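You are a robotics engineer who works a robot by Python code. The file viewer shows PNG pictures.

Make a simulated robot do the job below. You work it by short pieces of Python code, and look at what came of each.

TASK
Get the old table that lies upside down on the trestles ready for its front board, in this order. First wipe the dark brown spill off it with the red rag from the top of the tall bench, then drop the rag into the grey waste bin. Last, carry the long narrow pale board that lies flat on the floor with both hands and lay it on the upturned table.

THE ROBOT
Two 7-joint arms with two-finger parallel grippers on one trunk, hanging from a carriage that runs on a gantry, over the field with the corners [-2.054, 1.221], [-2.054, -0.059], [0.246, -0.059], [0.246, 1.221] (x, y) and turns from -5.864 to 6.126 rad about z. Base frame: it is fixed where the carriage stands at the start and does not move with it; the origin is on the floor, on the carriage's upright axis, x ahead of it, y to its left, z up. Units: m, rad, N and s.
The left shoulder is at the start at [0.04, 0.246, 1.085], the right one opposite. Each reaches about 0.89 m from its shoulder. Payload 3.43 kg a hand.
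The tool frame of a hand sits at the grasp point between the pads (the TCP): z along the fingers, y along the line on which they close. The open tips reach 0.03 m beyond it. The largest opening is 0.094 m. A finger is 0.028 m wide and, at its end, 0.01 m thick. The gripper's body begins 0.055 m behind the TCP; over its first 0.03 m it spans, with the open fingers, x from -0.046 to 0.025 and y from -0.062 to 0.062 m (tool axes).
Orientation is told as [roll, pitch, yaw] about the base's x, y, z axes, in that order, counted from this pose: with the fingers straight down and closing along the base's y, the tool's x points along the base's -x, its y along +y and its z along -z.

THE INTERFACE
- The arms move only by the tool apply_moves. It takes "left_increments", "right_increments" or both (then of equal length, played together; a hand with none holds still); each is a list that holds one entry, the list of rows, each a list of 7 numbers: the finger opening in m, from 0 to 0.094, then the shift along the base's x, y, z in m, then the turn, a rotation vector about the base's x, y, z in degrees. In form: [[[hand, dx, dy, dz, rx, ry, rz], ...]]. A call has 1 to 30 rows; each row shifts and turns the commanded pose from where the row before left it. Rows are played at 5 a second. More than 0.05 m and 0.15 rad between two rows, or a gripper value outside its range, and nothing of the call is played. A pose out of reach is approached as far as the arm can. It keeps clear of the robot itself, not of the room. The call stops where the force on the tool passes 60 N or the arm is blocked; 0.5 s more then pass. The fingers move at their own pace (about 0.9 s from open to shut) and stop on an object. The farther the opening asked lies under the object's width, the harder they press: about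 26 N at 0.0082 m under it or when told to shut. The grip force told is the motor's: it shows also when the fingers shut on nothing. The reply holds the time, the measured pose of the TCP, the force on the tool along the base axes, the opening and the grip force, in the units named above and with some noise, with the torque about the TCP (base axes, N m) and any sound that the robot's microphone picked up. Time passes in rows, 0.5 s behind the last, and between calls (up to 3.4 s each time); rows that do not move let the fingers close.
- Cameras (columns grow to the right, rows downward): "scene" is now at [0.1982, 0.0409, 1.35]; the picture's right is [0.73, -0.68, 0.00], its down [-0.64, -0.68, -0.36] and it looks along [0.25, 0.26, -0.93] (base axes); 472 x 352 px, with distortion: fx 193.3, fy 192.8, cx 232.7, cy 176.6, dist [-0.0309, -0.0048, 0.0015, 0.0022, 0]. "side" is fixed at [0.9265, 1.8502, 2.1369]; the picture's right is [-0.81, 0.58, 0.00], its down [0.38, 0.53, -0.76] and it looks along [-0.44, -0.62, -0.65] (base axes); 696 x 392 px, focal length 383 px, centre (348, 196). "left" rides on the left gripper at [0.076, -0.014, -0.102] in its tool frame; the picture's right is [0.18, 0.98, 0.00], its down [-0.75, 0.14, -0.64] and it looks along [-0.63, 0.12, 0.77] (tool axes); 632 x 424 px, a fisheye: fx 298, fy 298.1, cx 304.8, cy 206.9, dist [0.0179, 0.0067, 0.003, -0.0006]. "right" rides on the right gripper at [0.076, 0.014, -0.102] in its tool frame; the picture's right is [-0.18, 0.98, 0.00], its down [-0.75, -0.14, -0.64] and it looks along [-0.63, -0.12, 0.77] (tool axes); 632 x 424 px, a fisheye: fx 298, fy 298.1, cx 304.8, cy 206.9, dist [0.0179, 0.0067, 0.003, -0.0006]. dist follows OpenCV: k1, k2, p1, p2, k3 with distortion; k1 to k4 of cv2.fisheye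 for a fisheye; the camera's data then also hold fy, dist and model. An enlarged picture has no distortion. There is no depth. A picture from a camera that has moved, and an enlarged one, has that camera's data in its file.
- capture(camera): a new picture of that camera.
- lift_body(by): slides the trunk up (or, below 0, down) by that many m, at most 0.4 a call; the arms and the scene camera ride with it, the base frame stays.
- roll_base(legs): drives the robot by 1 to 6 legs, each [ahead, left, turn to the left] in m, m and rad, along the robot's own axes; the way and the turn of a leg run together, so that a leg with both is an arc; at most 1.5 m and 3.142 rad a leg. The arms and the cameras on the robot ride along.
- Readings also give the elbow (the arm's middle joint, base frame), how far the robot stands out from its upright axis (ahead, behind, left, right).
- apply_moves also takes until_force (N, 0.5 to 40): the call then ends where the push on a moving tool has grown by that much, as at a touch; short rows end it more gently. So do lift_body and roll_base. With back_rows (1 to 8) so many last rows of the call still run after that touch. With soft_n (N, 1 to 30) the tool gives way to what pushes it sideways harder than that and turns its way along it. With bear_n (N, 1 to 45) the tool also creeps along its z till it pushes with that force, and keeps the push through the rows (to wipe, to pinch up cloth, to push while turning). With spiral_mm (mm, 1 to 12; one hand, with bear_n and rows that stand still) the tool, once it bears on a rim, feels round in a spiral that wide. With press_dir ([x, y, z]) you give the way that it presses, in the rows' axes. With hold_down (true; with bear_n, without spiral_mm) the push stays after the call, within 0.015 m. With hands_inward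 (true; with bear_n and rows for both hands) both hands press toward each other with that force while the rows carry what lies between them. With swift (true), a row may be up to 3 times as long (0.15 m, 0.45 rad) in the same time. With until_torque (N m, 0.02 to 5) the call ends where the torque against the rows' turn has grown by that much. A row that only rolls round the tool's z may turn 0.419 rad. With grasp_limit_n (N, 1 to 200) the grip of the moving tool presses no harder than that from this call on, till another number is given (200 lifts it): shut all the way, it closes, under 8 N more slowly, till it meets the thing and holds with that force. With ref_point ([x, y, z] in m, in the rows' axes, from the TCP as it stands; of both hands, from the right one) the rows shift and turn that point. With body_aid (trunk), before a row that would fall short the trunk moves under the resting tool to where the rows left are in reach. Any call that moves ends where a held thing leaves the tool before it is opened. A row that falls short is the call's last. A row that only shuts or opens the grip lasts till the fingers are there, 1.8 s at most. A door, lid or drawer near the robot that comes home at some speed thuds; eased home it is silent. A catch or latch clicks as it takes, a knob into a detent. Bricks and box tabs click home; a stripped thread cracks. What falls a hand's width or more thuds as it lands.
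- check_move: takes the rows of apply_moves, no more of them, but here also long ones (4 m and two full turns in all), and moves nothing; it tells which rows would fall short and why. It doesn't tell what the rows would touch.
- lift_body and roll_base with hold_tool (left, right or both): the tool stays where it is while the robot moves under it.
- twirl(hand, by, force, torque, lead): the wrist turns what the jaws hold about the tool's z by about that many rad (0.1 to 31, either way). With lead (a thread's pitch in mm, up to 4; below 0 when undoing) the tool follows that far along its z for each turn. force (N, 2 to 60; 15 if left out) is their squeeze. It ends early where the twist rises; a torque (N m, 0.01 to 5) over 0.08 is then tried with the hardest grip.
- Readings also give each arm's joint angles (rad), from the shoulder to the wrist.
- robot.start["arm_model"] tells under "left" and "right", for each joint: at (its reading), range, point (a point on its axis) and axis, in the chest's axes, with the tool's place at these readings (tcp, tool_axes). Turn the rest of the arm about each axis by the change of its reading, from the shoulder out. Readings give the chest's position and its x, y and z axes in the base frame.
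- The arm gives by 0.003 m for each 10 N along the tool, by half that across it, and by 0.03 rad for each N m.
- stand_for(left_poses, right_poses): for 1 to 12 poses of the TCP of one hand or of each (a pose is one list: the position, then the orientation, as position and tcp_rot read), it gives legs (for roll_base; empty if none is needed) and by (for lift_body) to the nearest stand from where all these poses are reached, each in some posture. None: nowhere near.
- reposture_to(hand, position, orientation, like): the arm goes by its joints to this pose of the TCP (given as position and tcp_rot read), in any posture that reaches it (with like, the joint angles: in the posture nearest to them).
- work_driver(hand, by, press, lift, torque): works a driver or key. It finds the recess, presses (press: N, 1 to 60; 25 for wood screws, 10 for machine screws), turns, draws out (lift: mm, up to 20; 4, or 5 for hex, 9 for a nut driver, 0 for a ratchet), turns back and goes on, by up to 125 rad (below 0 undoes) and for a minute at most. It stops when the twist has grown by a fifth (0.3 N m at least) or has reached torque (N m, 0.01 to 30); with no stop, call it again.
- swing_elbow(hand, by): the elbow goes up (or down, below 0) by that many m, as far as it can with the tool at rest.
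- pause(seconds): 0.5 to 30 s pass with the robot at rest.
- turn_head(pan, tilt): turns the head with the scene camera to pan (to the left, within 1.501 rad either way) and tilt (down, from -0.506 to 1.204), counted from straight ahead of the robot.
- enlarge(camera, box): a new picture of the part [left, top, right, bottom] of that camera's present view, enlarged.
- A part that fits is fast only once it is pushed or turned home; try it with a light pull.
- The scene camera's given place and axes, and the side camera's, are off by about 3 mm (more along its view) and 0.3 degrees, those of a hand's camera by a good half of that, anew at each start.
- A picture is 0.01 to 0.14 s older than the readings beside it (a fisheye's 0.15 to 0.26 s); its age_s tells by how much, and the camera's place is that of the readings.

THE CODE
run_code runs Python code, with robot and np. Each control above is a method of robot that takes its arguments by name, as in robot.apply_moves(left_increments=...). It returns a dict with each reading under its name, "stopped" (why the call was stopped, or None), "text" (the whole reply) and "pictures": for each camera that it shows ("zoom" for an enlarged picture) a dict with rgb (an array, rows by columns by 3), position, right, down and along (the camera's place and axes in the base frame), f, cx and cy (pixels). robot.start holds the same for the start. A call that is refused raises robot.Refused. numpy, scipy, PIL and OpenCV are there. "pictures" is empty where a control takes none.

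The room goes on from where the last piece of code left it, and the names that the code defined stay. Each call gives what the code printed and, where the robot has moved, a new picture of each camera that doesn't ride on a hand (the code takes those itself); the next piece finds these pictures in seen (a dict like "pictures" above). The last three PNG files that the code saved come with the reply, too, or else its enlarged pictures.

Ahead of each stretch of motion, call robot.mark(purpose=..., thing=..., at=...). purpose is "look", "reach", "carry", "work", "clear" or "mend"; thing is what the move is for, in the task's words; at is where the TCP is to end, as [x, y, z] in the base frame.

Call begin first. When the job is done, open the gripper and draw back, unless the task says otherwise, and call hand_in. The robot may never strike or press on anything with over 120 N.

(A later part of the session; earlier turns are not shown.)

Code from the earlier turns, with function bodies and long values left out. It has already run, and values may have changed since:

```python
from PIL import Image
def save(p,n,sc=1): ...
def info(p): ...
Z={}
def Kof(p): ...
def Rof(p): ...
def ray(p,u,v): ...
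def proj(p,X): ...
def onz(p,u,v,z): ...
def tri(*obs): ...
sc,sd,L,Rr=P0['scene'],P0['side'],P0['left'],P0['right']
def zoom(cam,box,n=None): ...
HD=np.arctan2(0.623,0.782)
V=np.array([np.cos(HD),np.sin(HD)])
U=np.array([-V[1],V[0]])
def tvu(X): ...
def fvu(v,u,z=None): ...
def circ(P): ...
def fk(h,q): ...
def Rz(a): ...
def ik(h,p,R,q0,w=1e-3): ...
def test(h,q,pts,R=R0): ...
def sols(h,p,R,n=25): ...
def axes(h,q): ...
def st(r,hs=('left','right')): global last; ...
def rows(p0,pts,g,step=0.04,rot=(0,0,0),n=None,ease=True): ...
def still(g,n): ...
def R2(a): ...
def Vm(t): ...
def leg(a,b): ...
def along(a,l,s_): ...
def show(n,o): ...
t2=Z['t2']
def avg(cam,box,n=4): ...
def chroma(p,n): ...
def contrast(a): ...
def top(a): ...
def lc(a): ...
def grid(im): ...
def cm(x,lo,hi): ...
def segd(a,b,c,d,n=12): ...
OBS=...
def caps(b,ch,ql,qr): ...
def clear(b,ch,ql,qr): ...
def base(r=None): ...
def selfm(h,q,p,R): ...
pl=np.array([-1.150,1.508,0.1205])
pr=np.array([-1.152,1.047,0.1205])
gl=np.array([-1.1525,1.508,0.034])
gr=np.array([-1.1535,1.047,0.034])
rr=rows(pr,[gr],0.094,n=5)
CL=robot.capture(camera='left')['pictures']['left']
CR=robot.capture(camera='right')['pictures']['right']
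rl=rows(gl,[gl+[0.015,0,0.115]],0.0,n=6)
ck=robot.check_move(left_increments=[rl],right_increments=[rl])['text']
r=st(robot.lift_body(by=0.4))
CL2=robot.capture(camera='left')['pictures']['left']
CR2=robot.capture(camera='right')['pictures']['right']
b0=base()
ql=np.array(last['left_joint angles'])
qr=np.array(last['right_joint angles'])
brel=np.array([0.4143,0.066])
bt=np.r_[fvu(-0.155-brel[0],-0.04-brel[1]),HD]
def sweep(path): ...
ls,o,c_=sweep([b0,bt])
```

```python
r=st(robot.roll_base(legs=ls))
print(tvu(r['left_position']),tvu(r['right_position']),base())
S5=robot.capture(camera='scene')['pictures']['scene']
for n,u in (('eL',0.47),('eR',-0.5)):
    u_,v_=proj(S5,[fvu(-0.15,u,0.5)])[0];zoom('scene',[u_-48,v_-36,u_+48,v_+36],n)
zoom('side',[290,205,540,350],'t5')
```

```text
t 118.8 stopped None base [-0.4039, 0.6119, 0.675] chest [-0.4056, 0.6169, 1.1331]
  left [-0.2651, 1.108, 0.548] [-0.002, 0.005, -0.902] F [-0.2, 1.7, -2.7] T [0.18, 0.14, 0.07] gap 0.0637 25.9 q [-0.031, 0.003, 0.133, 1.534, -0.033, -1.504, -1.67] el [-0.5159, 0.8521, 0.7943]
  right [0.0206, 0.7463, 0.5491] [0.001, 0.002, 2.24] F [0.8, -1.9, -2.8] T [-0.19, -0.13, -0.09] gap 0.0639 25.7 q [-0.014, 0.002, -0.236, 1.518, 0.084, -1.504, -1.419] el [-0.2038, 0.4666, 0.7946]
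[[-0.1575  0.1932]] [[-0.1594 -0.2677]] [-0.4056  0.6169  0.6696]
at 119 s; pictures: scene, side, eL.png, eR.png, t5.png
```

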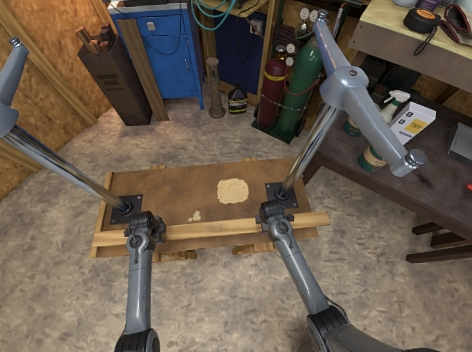

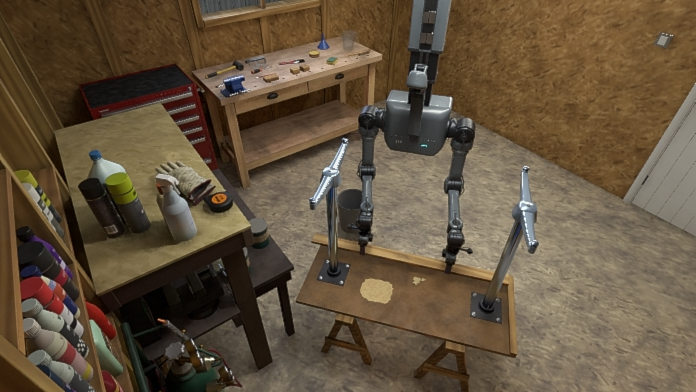

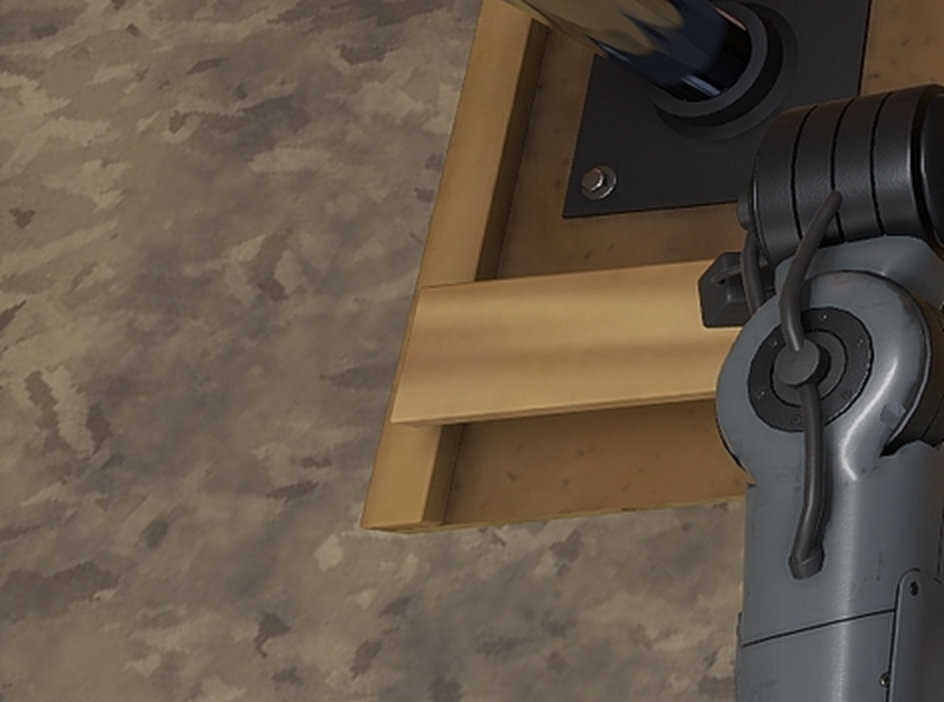

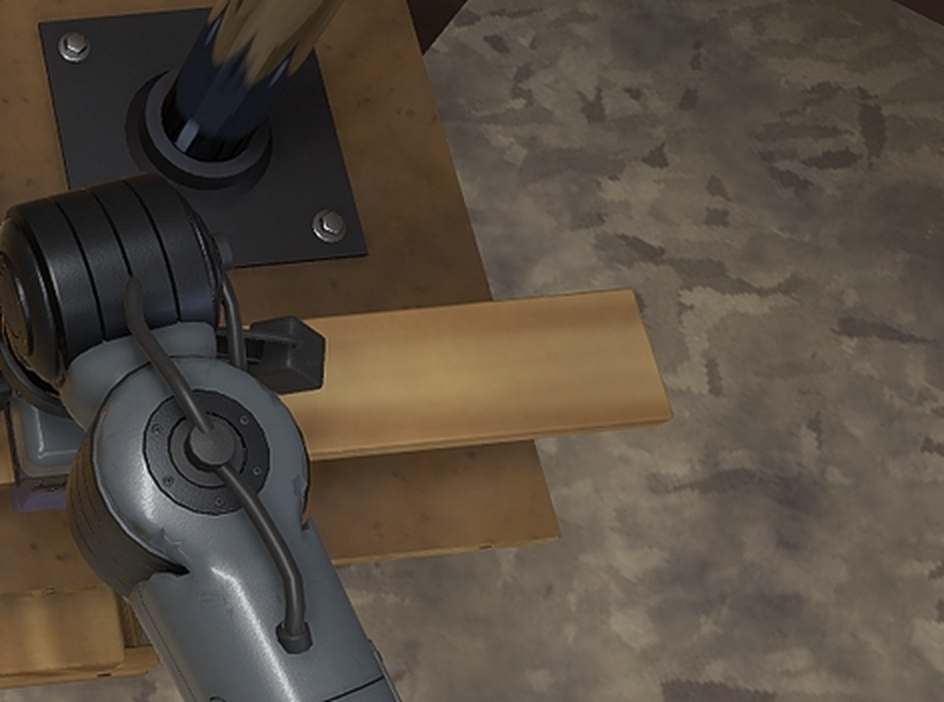

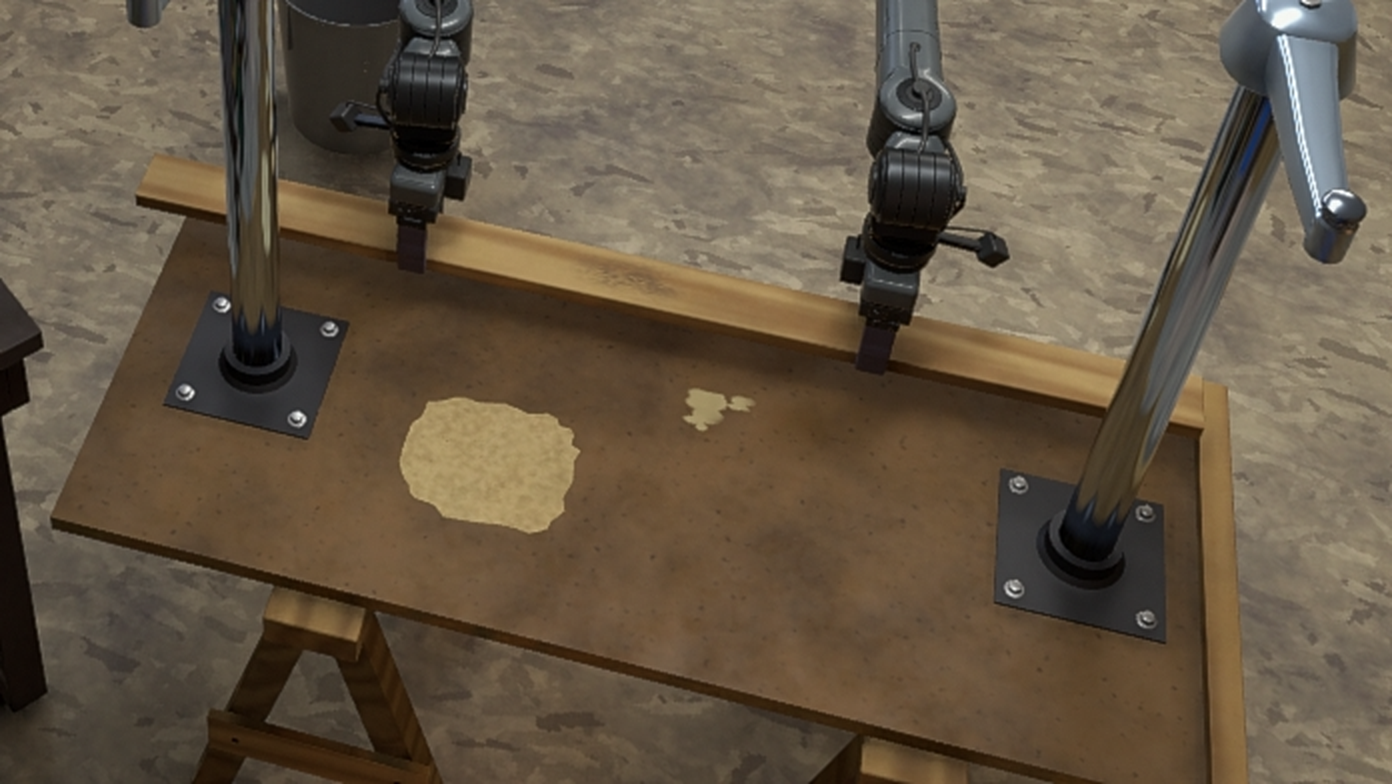

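```python
zb=0.548-0.0335+0.018
for n,p,uv,z in [('board L far',Z['eL'],(421,290),zb),('board L near',Z['eL'],(391,422),zb),('batten in top',Z['eL'],(421,522),0.477),('batten in top2',Z['eL'],(474,278),0.477),('batten in bot',Z['eL'],(443,522),0.457),('batten in bot2',Z['eL'],(497,276),0.457),('plate2',Z['eL'],(562,217),0.46),('board R far',Z['eR'],(633,290),zb),('board R near',Z['eR'],(673,416),zb),('corner A',Z['eR'],(560,537),0.457),('plate1',Z['eR'],(368,255),0.46)]:
    print(n,tvu(onz(p,uv[0]/2,uv[1]/2,z))[0])
show('R far',tri((Z['eR'],633/2,290/2),(Z['t5'],136/2,195/2)))
show('L far',tri((Z['eL'],421/2,290/2),(Z['t5'],1204/2,427/2)))
```

```text
board L far [-0.126   0.4914]
board L near [-0.1871  0.4917]
batten in top [-0.2258  0.5046]
batten in top2 [-0.1083  0.5037]
batten in bot [-0.2242  0.5069]
batten in bot2 [-0.1032  0.505 ]
plate2 [-0.0757  0.4747]
board R far [-0.1346 -0.5718]
board R near [-0.1956 -0.5708]
corner A [-0.2343 -0.5351]
plate1 [-0.0834 -0.4768]
R far [0.232  0.5229 0.5274] [-0.1333 -0.5741] [0.0004 0.0004]
L far [-0.4274  1.3626  0.5311] [-0.1258  0.4935] [0.001 0.001]
at 119 s; pictures: none, as the robot has not moved
```

```python
p0=np.array(last['right_position']);d=np.r_[0.006*V+0.002*U,0.498-0.5485]
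robot.mark(purpose='carry',thing='long narrow pale board',at=[float(x) for x in p0+d-[0,0,0.008]])
rl=rows(p0,[p0+d],0.0,n=4)
r=st(robot.apply_moves(left_increments=[rl],right_increments=[rl]))
assert r['stopped'] is None
if max(r['left_ft_force'][2],r['right_ft_force'][2])<0:
    rl=[[0.,0,0,-0.0015,0,0,0] for _ in range(9)]
    r=st(robot.apply_moves(left_increments=[rl],right_increments=[rl],until_force=4))
for n,u in (('eL',0.47),('eR',-0.5)):
    u_,v_=proj(S5,[fvu(-0.15,u,0.5)])[0];zoom('scene',[u_-48,v_-36,u_+48,v_+36],n)
zoom('side',[290,205,540,350],'t5')
```

```text
t 120.0 stopped None base [-0.4038, 0.6119, 0.675] chest [-0.4056, 0.6168, 1.1332]
  left [-0.2619, 1.1137, 0.4991] [-0.002, 0.005, -0.904] F [0.2, -1.2, -1.0] T [0.34, 0.18, 0.09] gap 0.0637 26.0 q [0.023, 0.017, 0.131, 1.332, -0.044, -1.358, -1.662] el [-0.5023, 0.8656, 0.7948]
  right [0.0233, 0.7517, 0.4981] [-0.003, 0.0, 2.238] F [0.8, -0.2, -3.1] T [-0.21, -0.16, -0.23] gap 0.0639 25.7 q [0.035, -0.021, -0.22, 1.316, 0.063, -1.354, -1.41] el [-0.2007, 0.4854, 0.7982]
t 121.0 stopped stopped in row 2 (left hand): the force on the tool changed by as much as was asked; the commanded pose now lies on the row's line, as far along as the tool got base [-0.4038, 0.6119, 0.675] chest [-0.4056, 0.6169, 1.1331]
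  left [-0.2622, 1.1135, 0.4987] [-0.002, 0.004, -0.902] F [-0.7, -0.2, -3.5] T [-0.26, -0.31, -0.02] gap 0.0637 26.1 q [0.023, 0.017, 0.133, 1.332, -0.045, -1.356, -1.66] el [-0.5041, 0.8663, 0.7948]
  right [0.0229, 0.7516, 0.4969] [-0.003, 0.0, 2.238] F [-0.3, 0.0, -2.2] T [-0.16, -0.11, -0.1] gap 0.0639 26.2 q [0.035, -0.021, -0.222, 1.312, 0.063, -1.351, -1.408] el [-0.1972, 0.4846, 0.7965]
at 121 s; pictures: scene, side, eL.png, eR.png, t5.png
```

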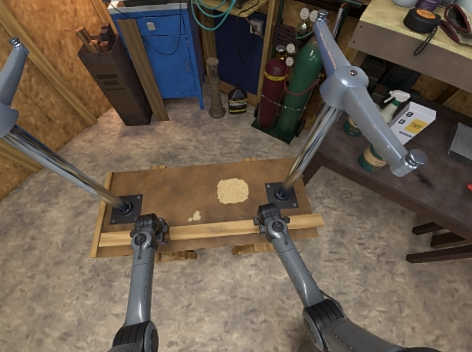

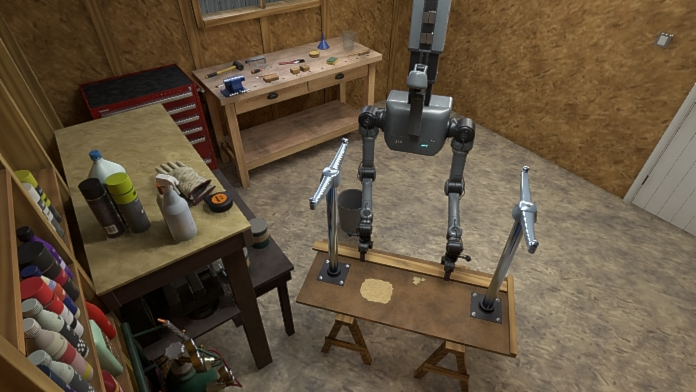

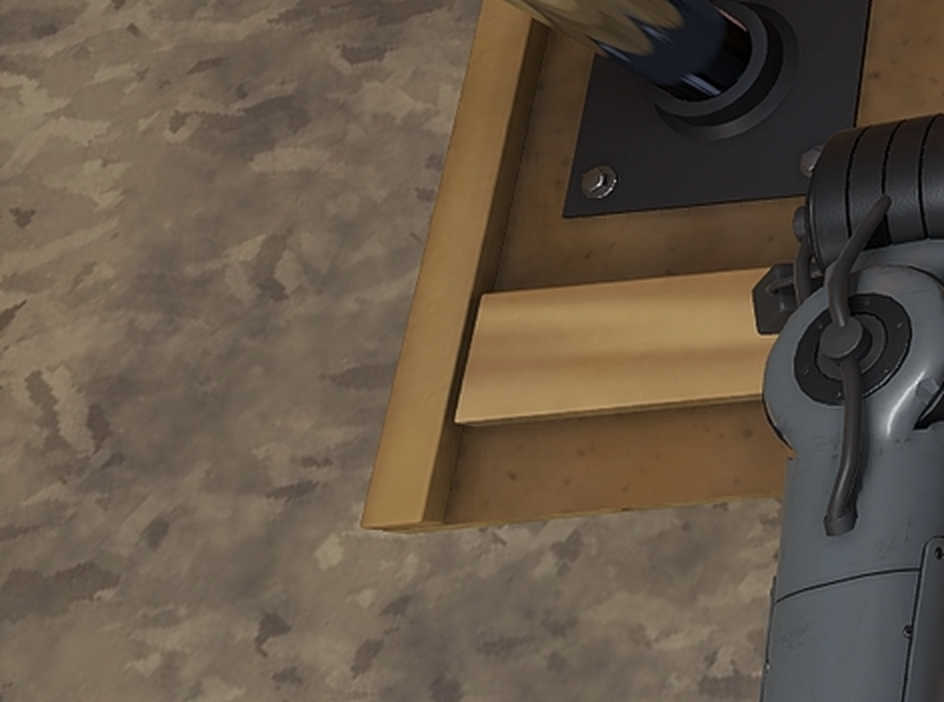

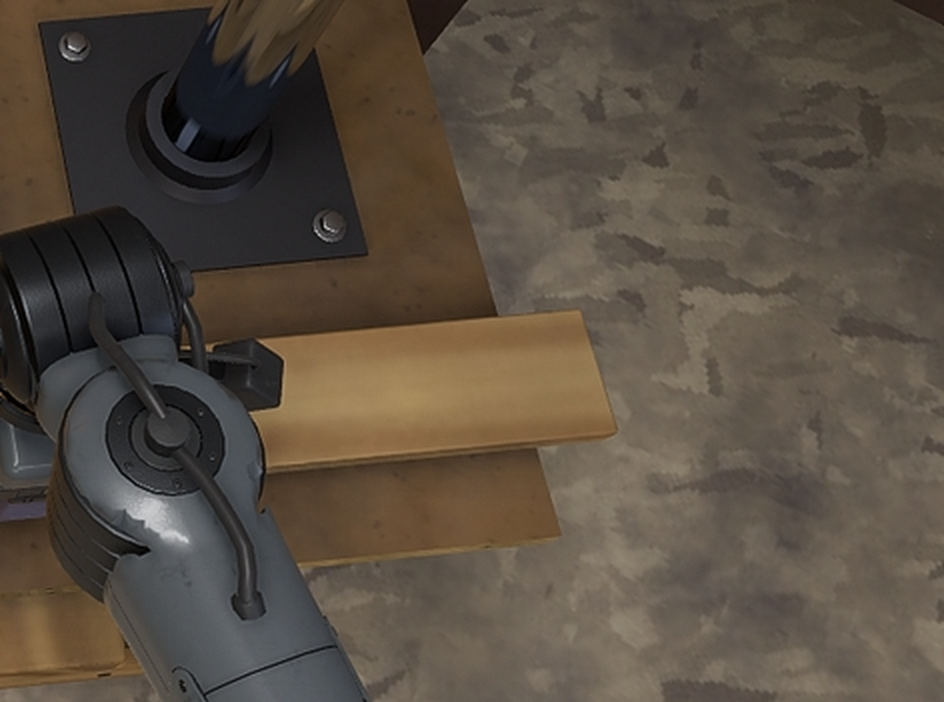

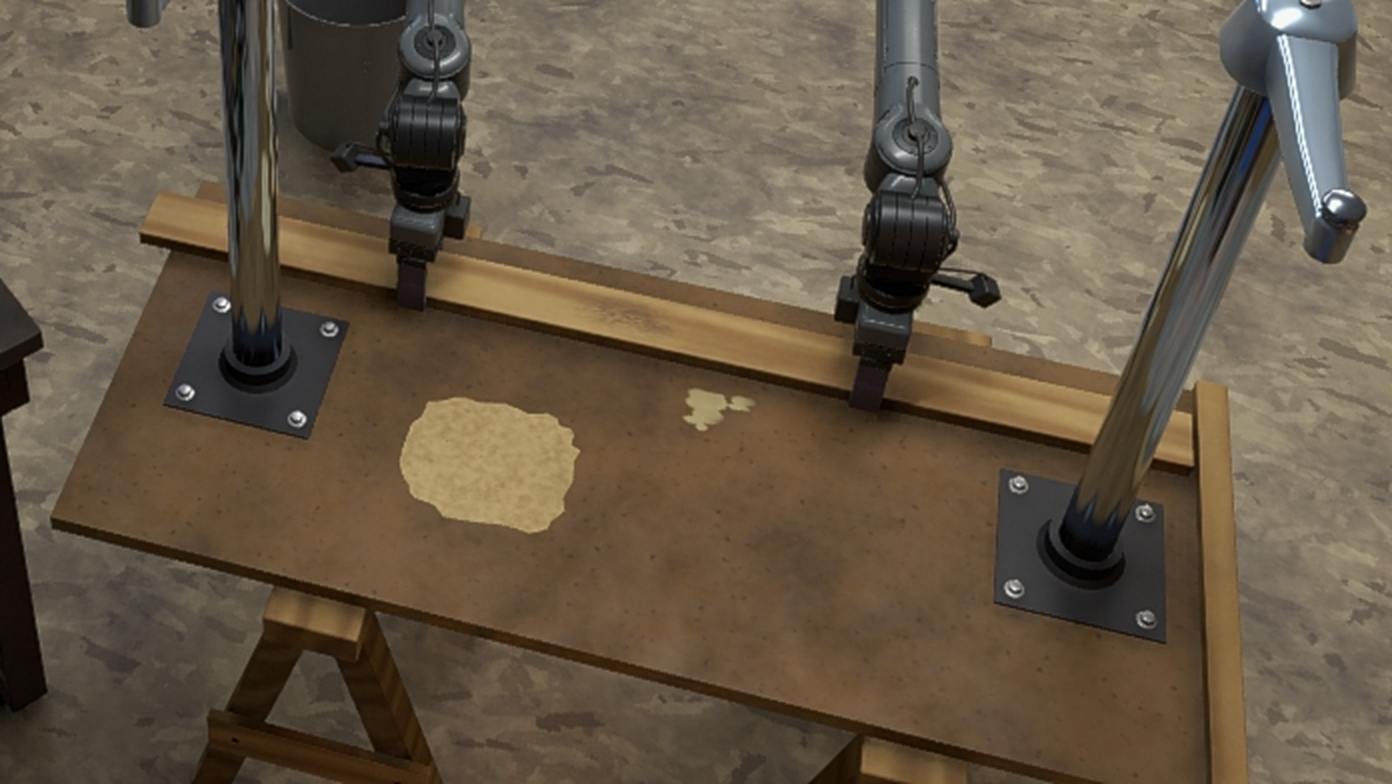

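```python
rl=[[0.,0,0,-0.0015,0,0,0] for _ in range(6)];rr=[[0.,0,0,-0.00135,0,0,0] for _ in range(6)]
r=st(robot.apply_moves(left_increments=[rl],right_increments=[rr],until_force=8))
```

```text
t 122.1 stopped stopped in row 3 (left hand): the force on the tool changed by as much as was asked; the commanded pose now lies on the row's line, as far along as the tool got base [-0.4037, 0.6119, 0.675] chest [-0.4056, 0.617, 1.1329]
  left [-0.2615, 1.1139, 0.4987] [-0.002, 0.004, -0.902] F [0.0, 0.1, -2.5] T [0.1, 0.24, 0.04] gap 0.0637 26.5 q [0.024, 0.017, 0.133, 1.328, -0.047, -1.356, -1.658] el [-0.5026, 0.8669, 0.7983]
  right [0.0231, 0.7524, 0.4963] [-0.003, 0.0, 2.238] F [0.3, 0.0, -2.7] T [-0.09, -0.18, -0.13] gap 0.0639 25.8 q [0.038, -0.021, -0.22, 1.311, 0.061, -1.351, -1.408] el [-0.1951, 0.4853, 0.7938]
at 122 s; pictures: scene, side
```

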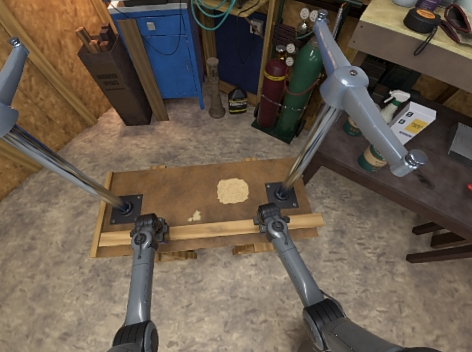

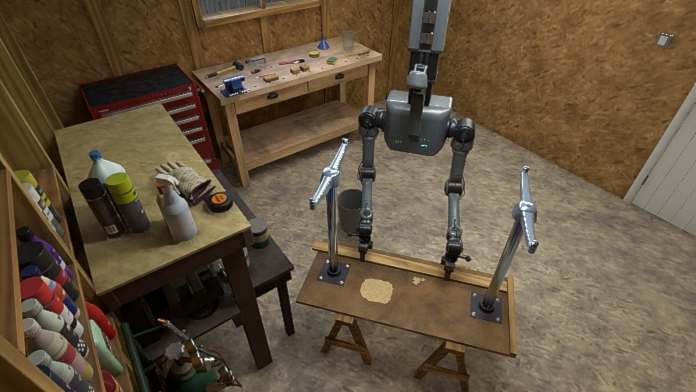

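```python
print(r['text'][:300])
ims=[]
for n,u in (('zL',0.49),('zHL',0.195),('zHR',-0.266),('zR',-0.545)):
    u_,v_=proj(sd,[fvu(-0.135,u,0.47)])[0];Z[n]=zoom('side',[u_-24,v_-13,u_+24,v_+14]);ims.append(np.clip((Z[n]['rgb']/255.)**0.6*280,0,255).astype(np.uint8))
Image.fromarray(np.vstack([np.hstack(ims[:2]),np.hstack(ims[2:])])).save('z.png')
CL3=robot.capture(camera='left')['pictures']['left'];CR3=robot.capture(camera='right')['pictures']['right']
Image.fromarray(np.vstack([np.hstack([CL['rgb'],CR['rgb']]),np.hstack([CL3['rgb'],CR3['rgb']])])).save('h.png')
ims=[]
for n,u in (('yL',0.49),('yR',-0.545)):
    u_,v_=proj(S5,[fvu(-0.175,u,0.47)])[0];Z[n]=zoom('scene',[u_-16,v_-12,u_+16,v_+12]);ims.append(Z[n]['rgb'])
Image.fromarray(np.hstack(ims)).resize((1416,528),Image.LANCZOS).save('y.png')
```

```text
clock: 122.1
left_position: [-0.2615, 1.1139, 0.4987]
left_tcp_rot: [-0.002, 0.004, -0.902]
left_ft_force: [0.0, 0.1, -2.5]
left_ft_torque: [0.1, 0.24, 0.04]
left_finger_gap: 0.0637
left_grip_force: 26.5
left_joint angles: [0.024, 0.017, 0.133, 1.328, -0.047, -1.356, -1.658]
left_elbow: [-0.5026, 0.
at 122 s; pictures: z.png, h.png, y.png
```

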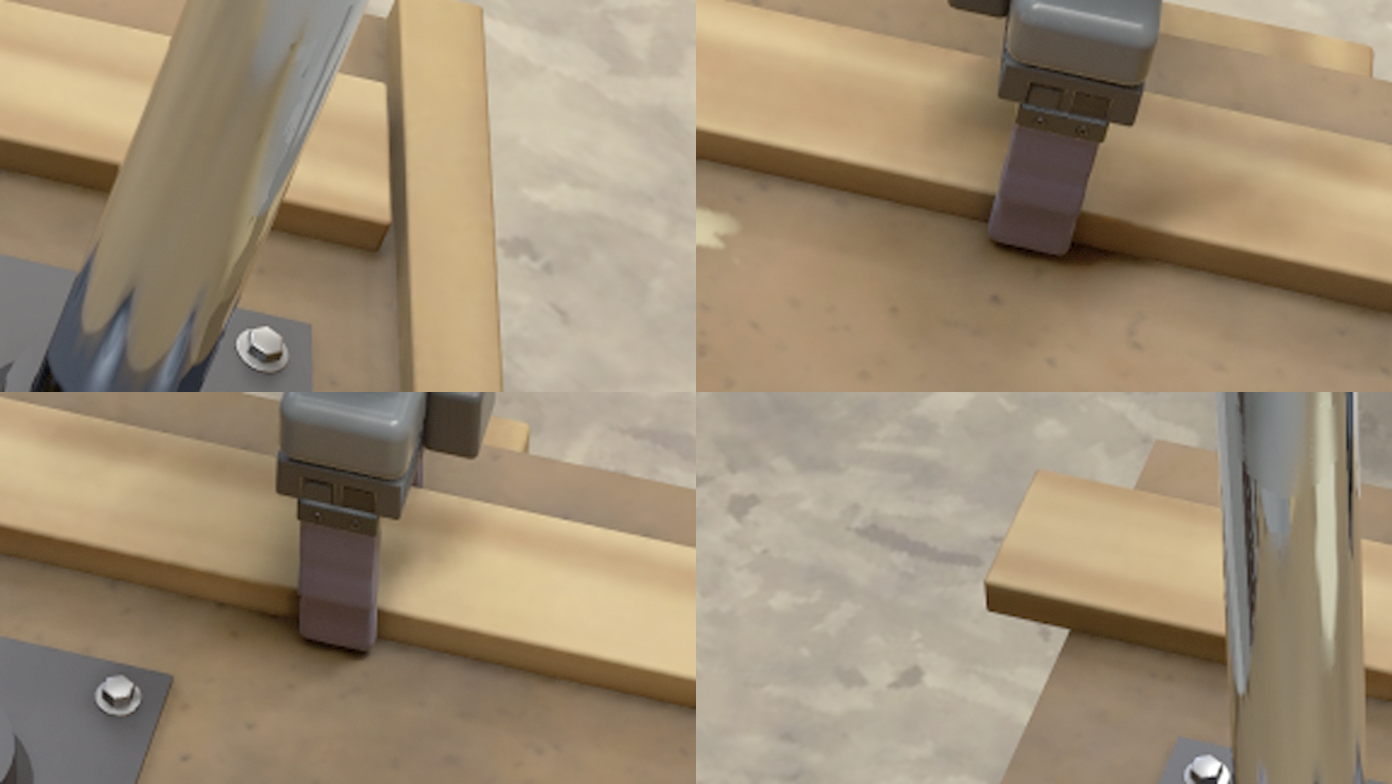

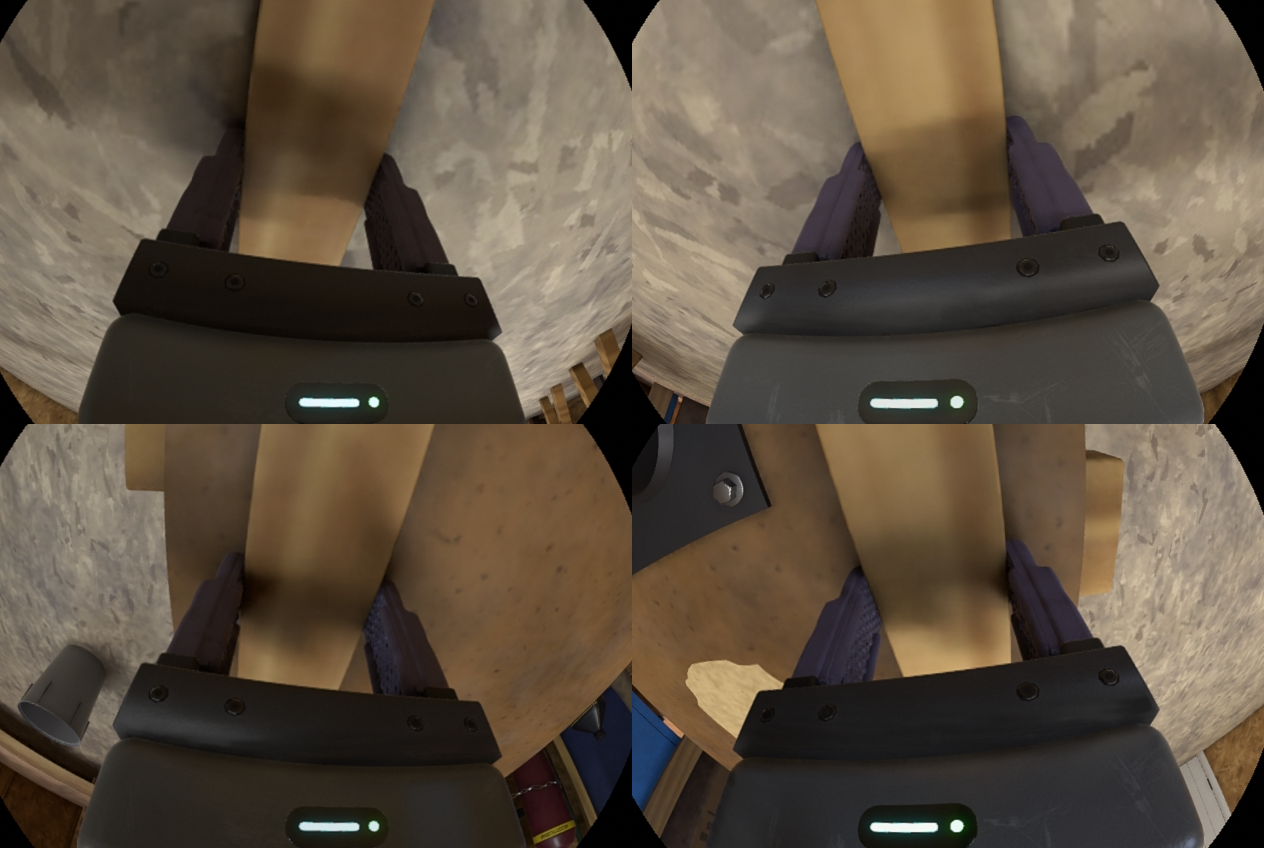

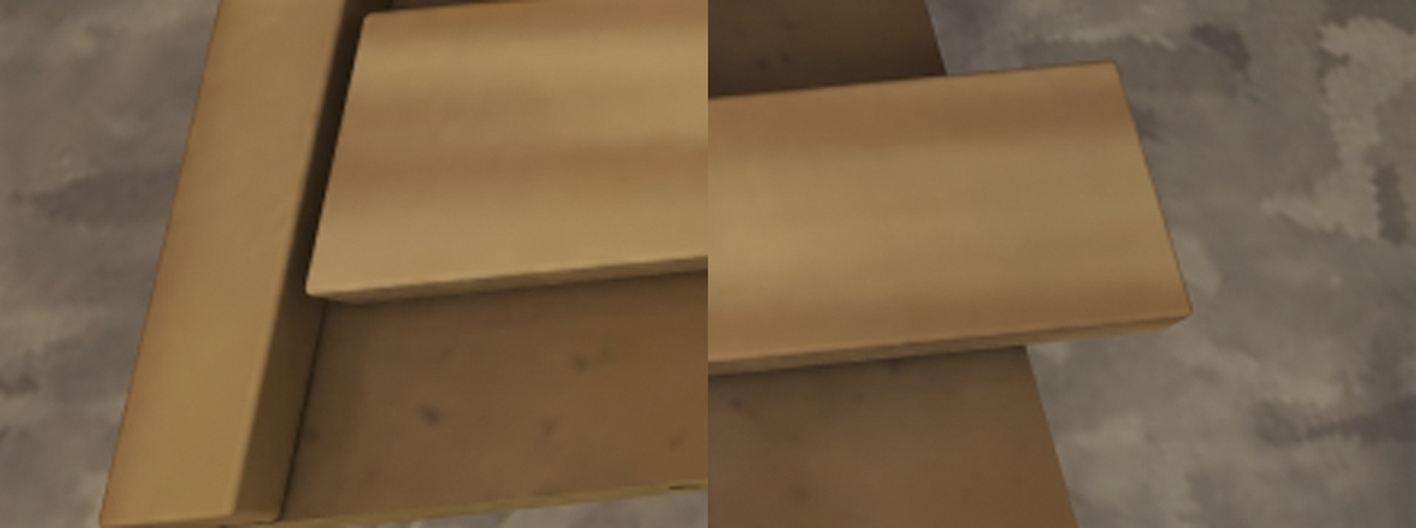

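```python
k=944/1416;ky=352/528
show('board R far top',tri((Z['yR'],1115*k-472,62*ky),(Z['zR'],984-696,581-392)))
show('board R near top',tri((Z['yR'],1193*k-472,314*ky),(Z['zR'],1039-696,470-392)))
show('corner A',tri((Z['eR'],560/2,537/2),(Z['zR'],1156-696,440-392)))
show('board L far top',tri((Z['yL'],363*k,15*ky),(Z['zL'],390,225)))
show('board L near top',tri((Z['yL'],305*k,293*ky),(Z['zL'],387,84)))
show('batten top',tri((Z['yL'],236*k,514*ky),(Z['t5'],1198/2,381/2)))
X,_=tri((Z['yR'],1115*k-472,62*ky),(Z['zR'],984-696,581-392))
for t in (0.016,0.018,0.02,0.022): print(t,proj(Z['zR'],X-[0,0,t])+[696,392])
X,_=tri((Z['yL'],236*k,514*ky),(Z['t5'],1198/2,381/2))
for t in (0.018,0.02,0.022,0.025): print('batten',t,proj(Z['yL'],X-[0,0,t])/[k,ky])
show('plate corner by hand cam',tri((CR3,136,82),(Z['t5'],349/2,321/2),(t2,672/2,312/2)))
for z in (0.452,0.457,0.462,0.467): print(z,'edge',tvu(onz(CL3,164,66,z))[0],tvu(onz(CR3,453,100,z))[0],'plate',tvu(onz(CR3,136,82,z+0.004))[0])
```

```text
board R far top [0.2357 0.5287 0.4755] [-0.1268 -0.5719] [0.0003 0.0003]
board R near top [0.1861 0.49   0.4749] [-0.1897 -0.5713] [0.0001 0.0001]
corner A [0.1295 0.4895 0.4562] [-0.2343 -0.5364] [0.001 0.001]
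board L far top [-0.4231  1.3706  0.4799] [-0.1175  0.497 ] [0.0005 0.0005]
board L near top [-0.4723  1.3316  0.4805] [-0.1803  0.4972] [0.0009 0.0009]
batten top [-0.513   1.3084  0.4784] [-0.2266  0.5044] [0.0015 0.0015]
0.016 [[987.1387 608.1969]]
0.018 [[987.445  611.5412]]
0.02 [[987.751  614.8816]]
0.022 [[988.0566 618.218 ]]
batten 0.018 [[279.0348 522.4384]]
batten 0.02 [[284.629  523.0469]]
batten 0.022 [[290.2004 523.6528]]
batten 0.025 [[298.5148 524.5572]]
plate corner by hand cam [0.1167 0.7494 0.4639] [-0.0823 -0.3252] [0.0023 0.0019 0.0033]
0.452 edge [-0.2305  0.2314] [-0.2402 -0.2794] plate [-0.0744 -0.3243]
0.457 edge [-0.2282  0.2328] [-0.2378 -0.2815] plate [-0.0776 -0.3248]
0.462 edge [-0.226   0.2342] [-0.2354 -0.2836] plate [-0.0809 -0.3254]
0.467 edge [-0.2237  0.2356] [-0.233  -0.2857] plate [-0.0842 -0.326 ]
at 122 s; pictures: none, as the robot has not moved
```

```python
p0=np.array(last['right_position']);p1=p0+np.r_[-0.03*V,0.15]
rl=still(0.094,1)+rows(p0,[p0+[0,0,0.06],p1],0.094,n=6)
ck=robot.check_move(left_increments=[rl],right_increments=[rl])['text'];print(ck);assert 'every row' in ck
robot.mark(purpose='clear',thing='long narrow pale board',at=[float(x) for x in p1])
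r=st(robot.apply_moves(left_increments=[rl],right_increments=[rl]))
print([l for l in r['text'].split('\n') if 'sound' in l or 'heard' in l])
zoom('side',[290,205,540,350],'t6');zoom('side',[352,262,440,312],'spill4');zoom('scene',[80,110,340,304],'t7')
```

```text
every row is in reach
t 124.4 stopped None base [-0.4038, 0.6119, 0.675] chest [-0.4055, 0.6172, 1.1331]
  left [-0.2849, 1.0943, 0.648] [-0.002, 0.004, -0.902] F [-0.3, 0.9, 0.6] T [0.02, 0.0, -0.01] gap 0.0938 0.0 q [-0.098, -0.037, 0.183, 1.883, -0.099, -1.784, -1.658] el [-0.5226, 0.8285, 0.7912]
  right [-0.0005, 0.7327, 0.6472] [-0.005, 0.001, 2.238] F [-0.8, 0.4, -0.6] T [-0.03, 0.0, 0.0] gap 0.0939 0.0 q [-0.084, 0.035, -0.257, 1.871, 0.047, -1.778, -1.358] el [-0.2193, 0.4477, 0.7942]
[]
at 124 s; pictures: scene, side, t6.png, spill4.png, t7.png
```

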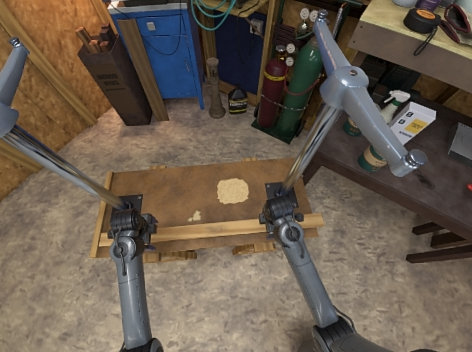

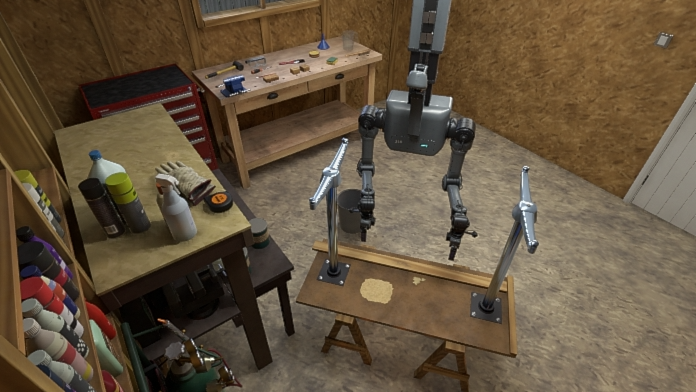

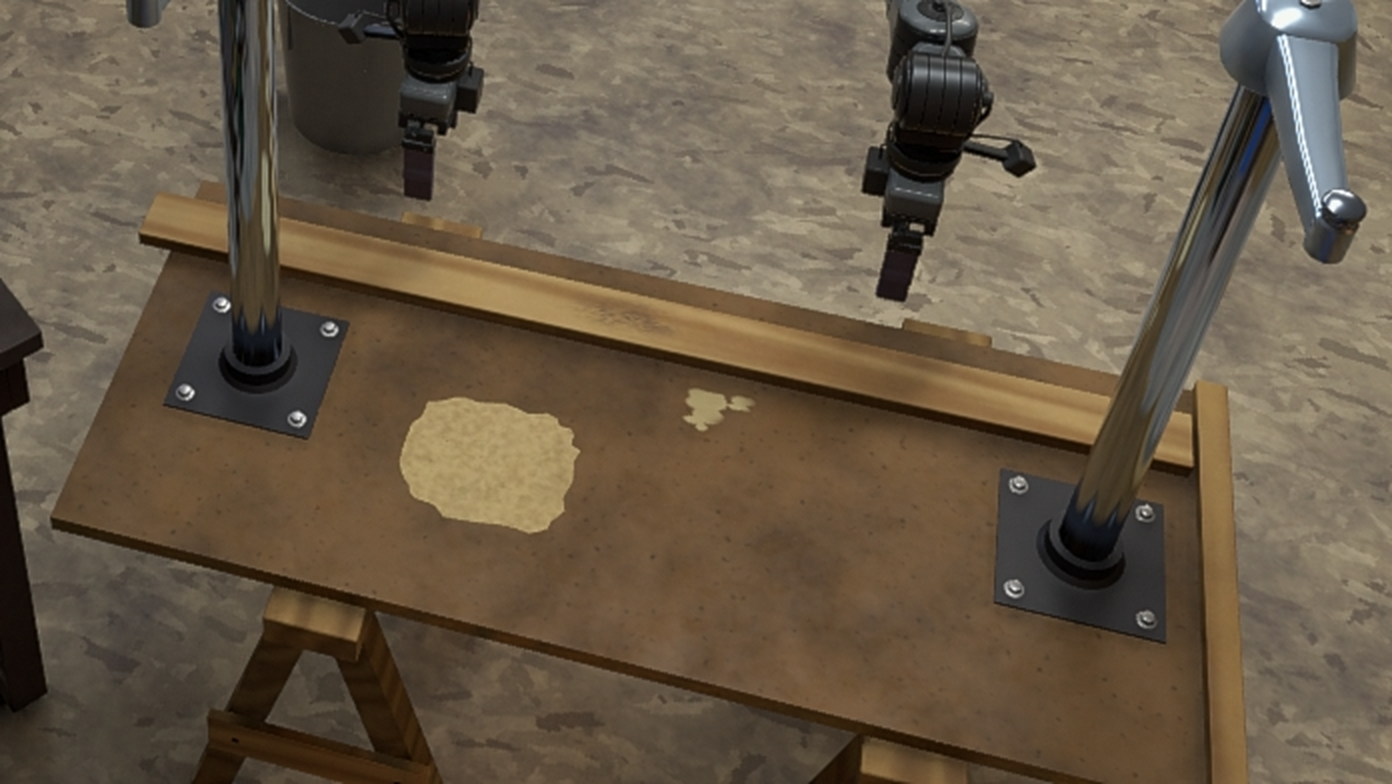

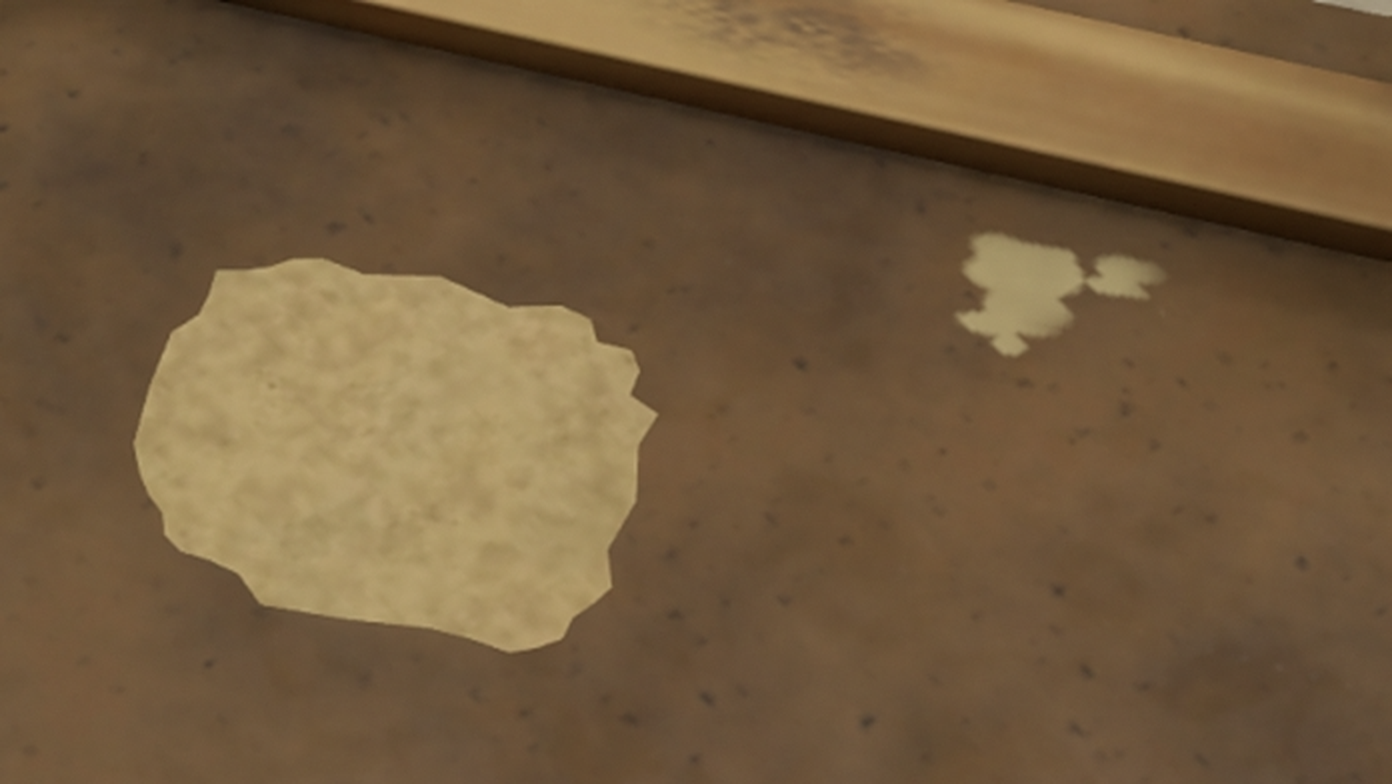

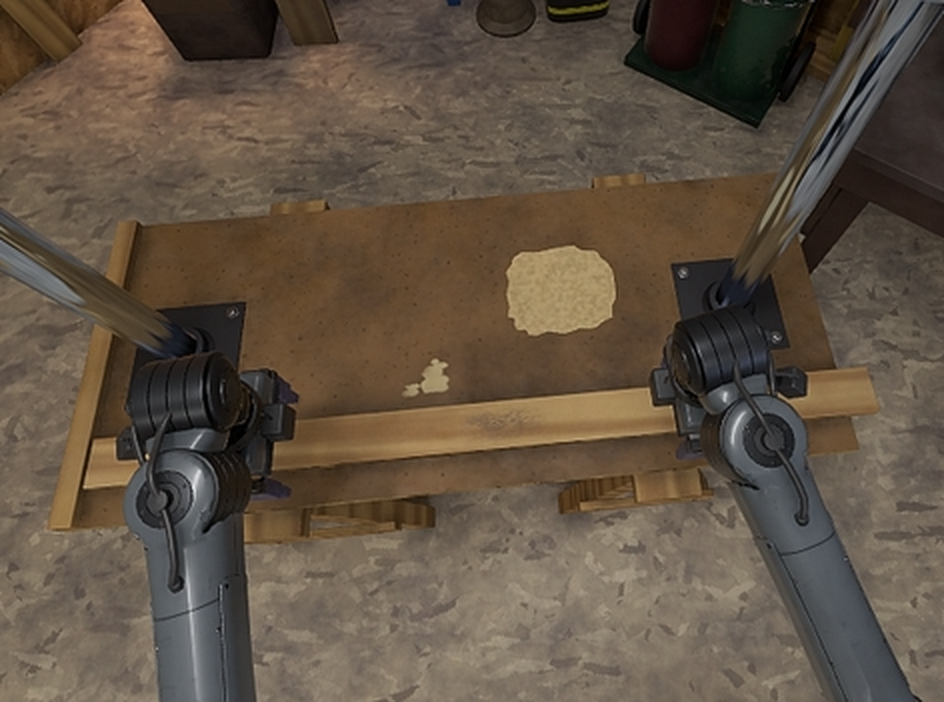

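Request:
hand_in()

```text
Handed in.
```

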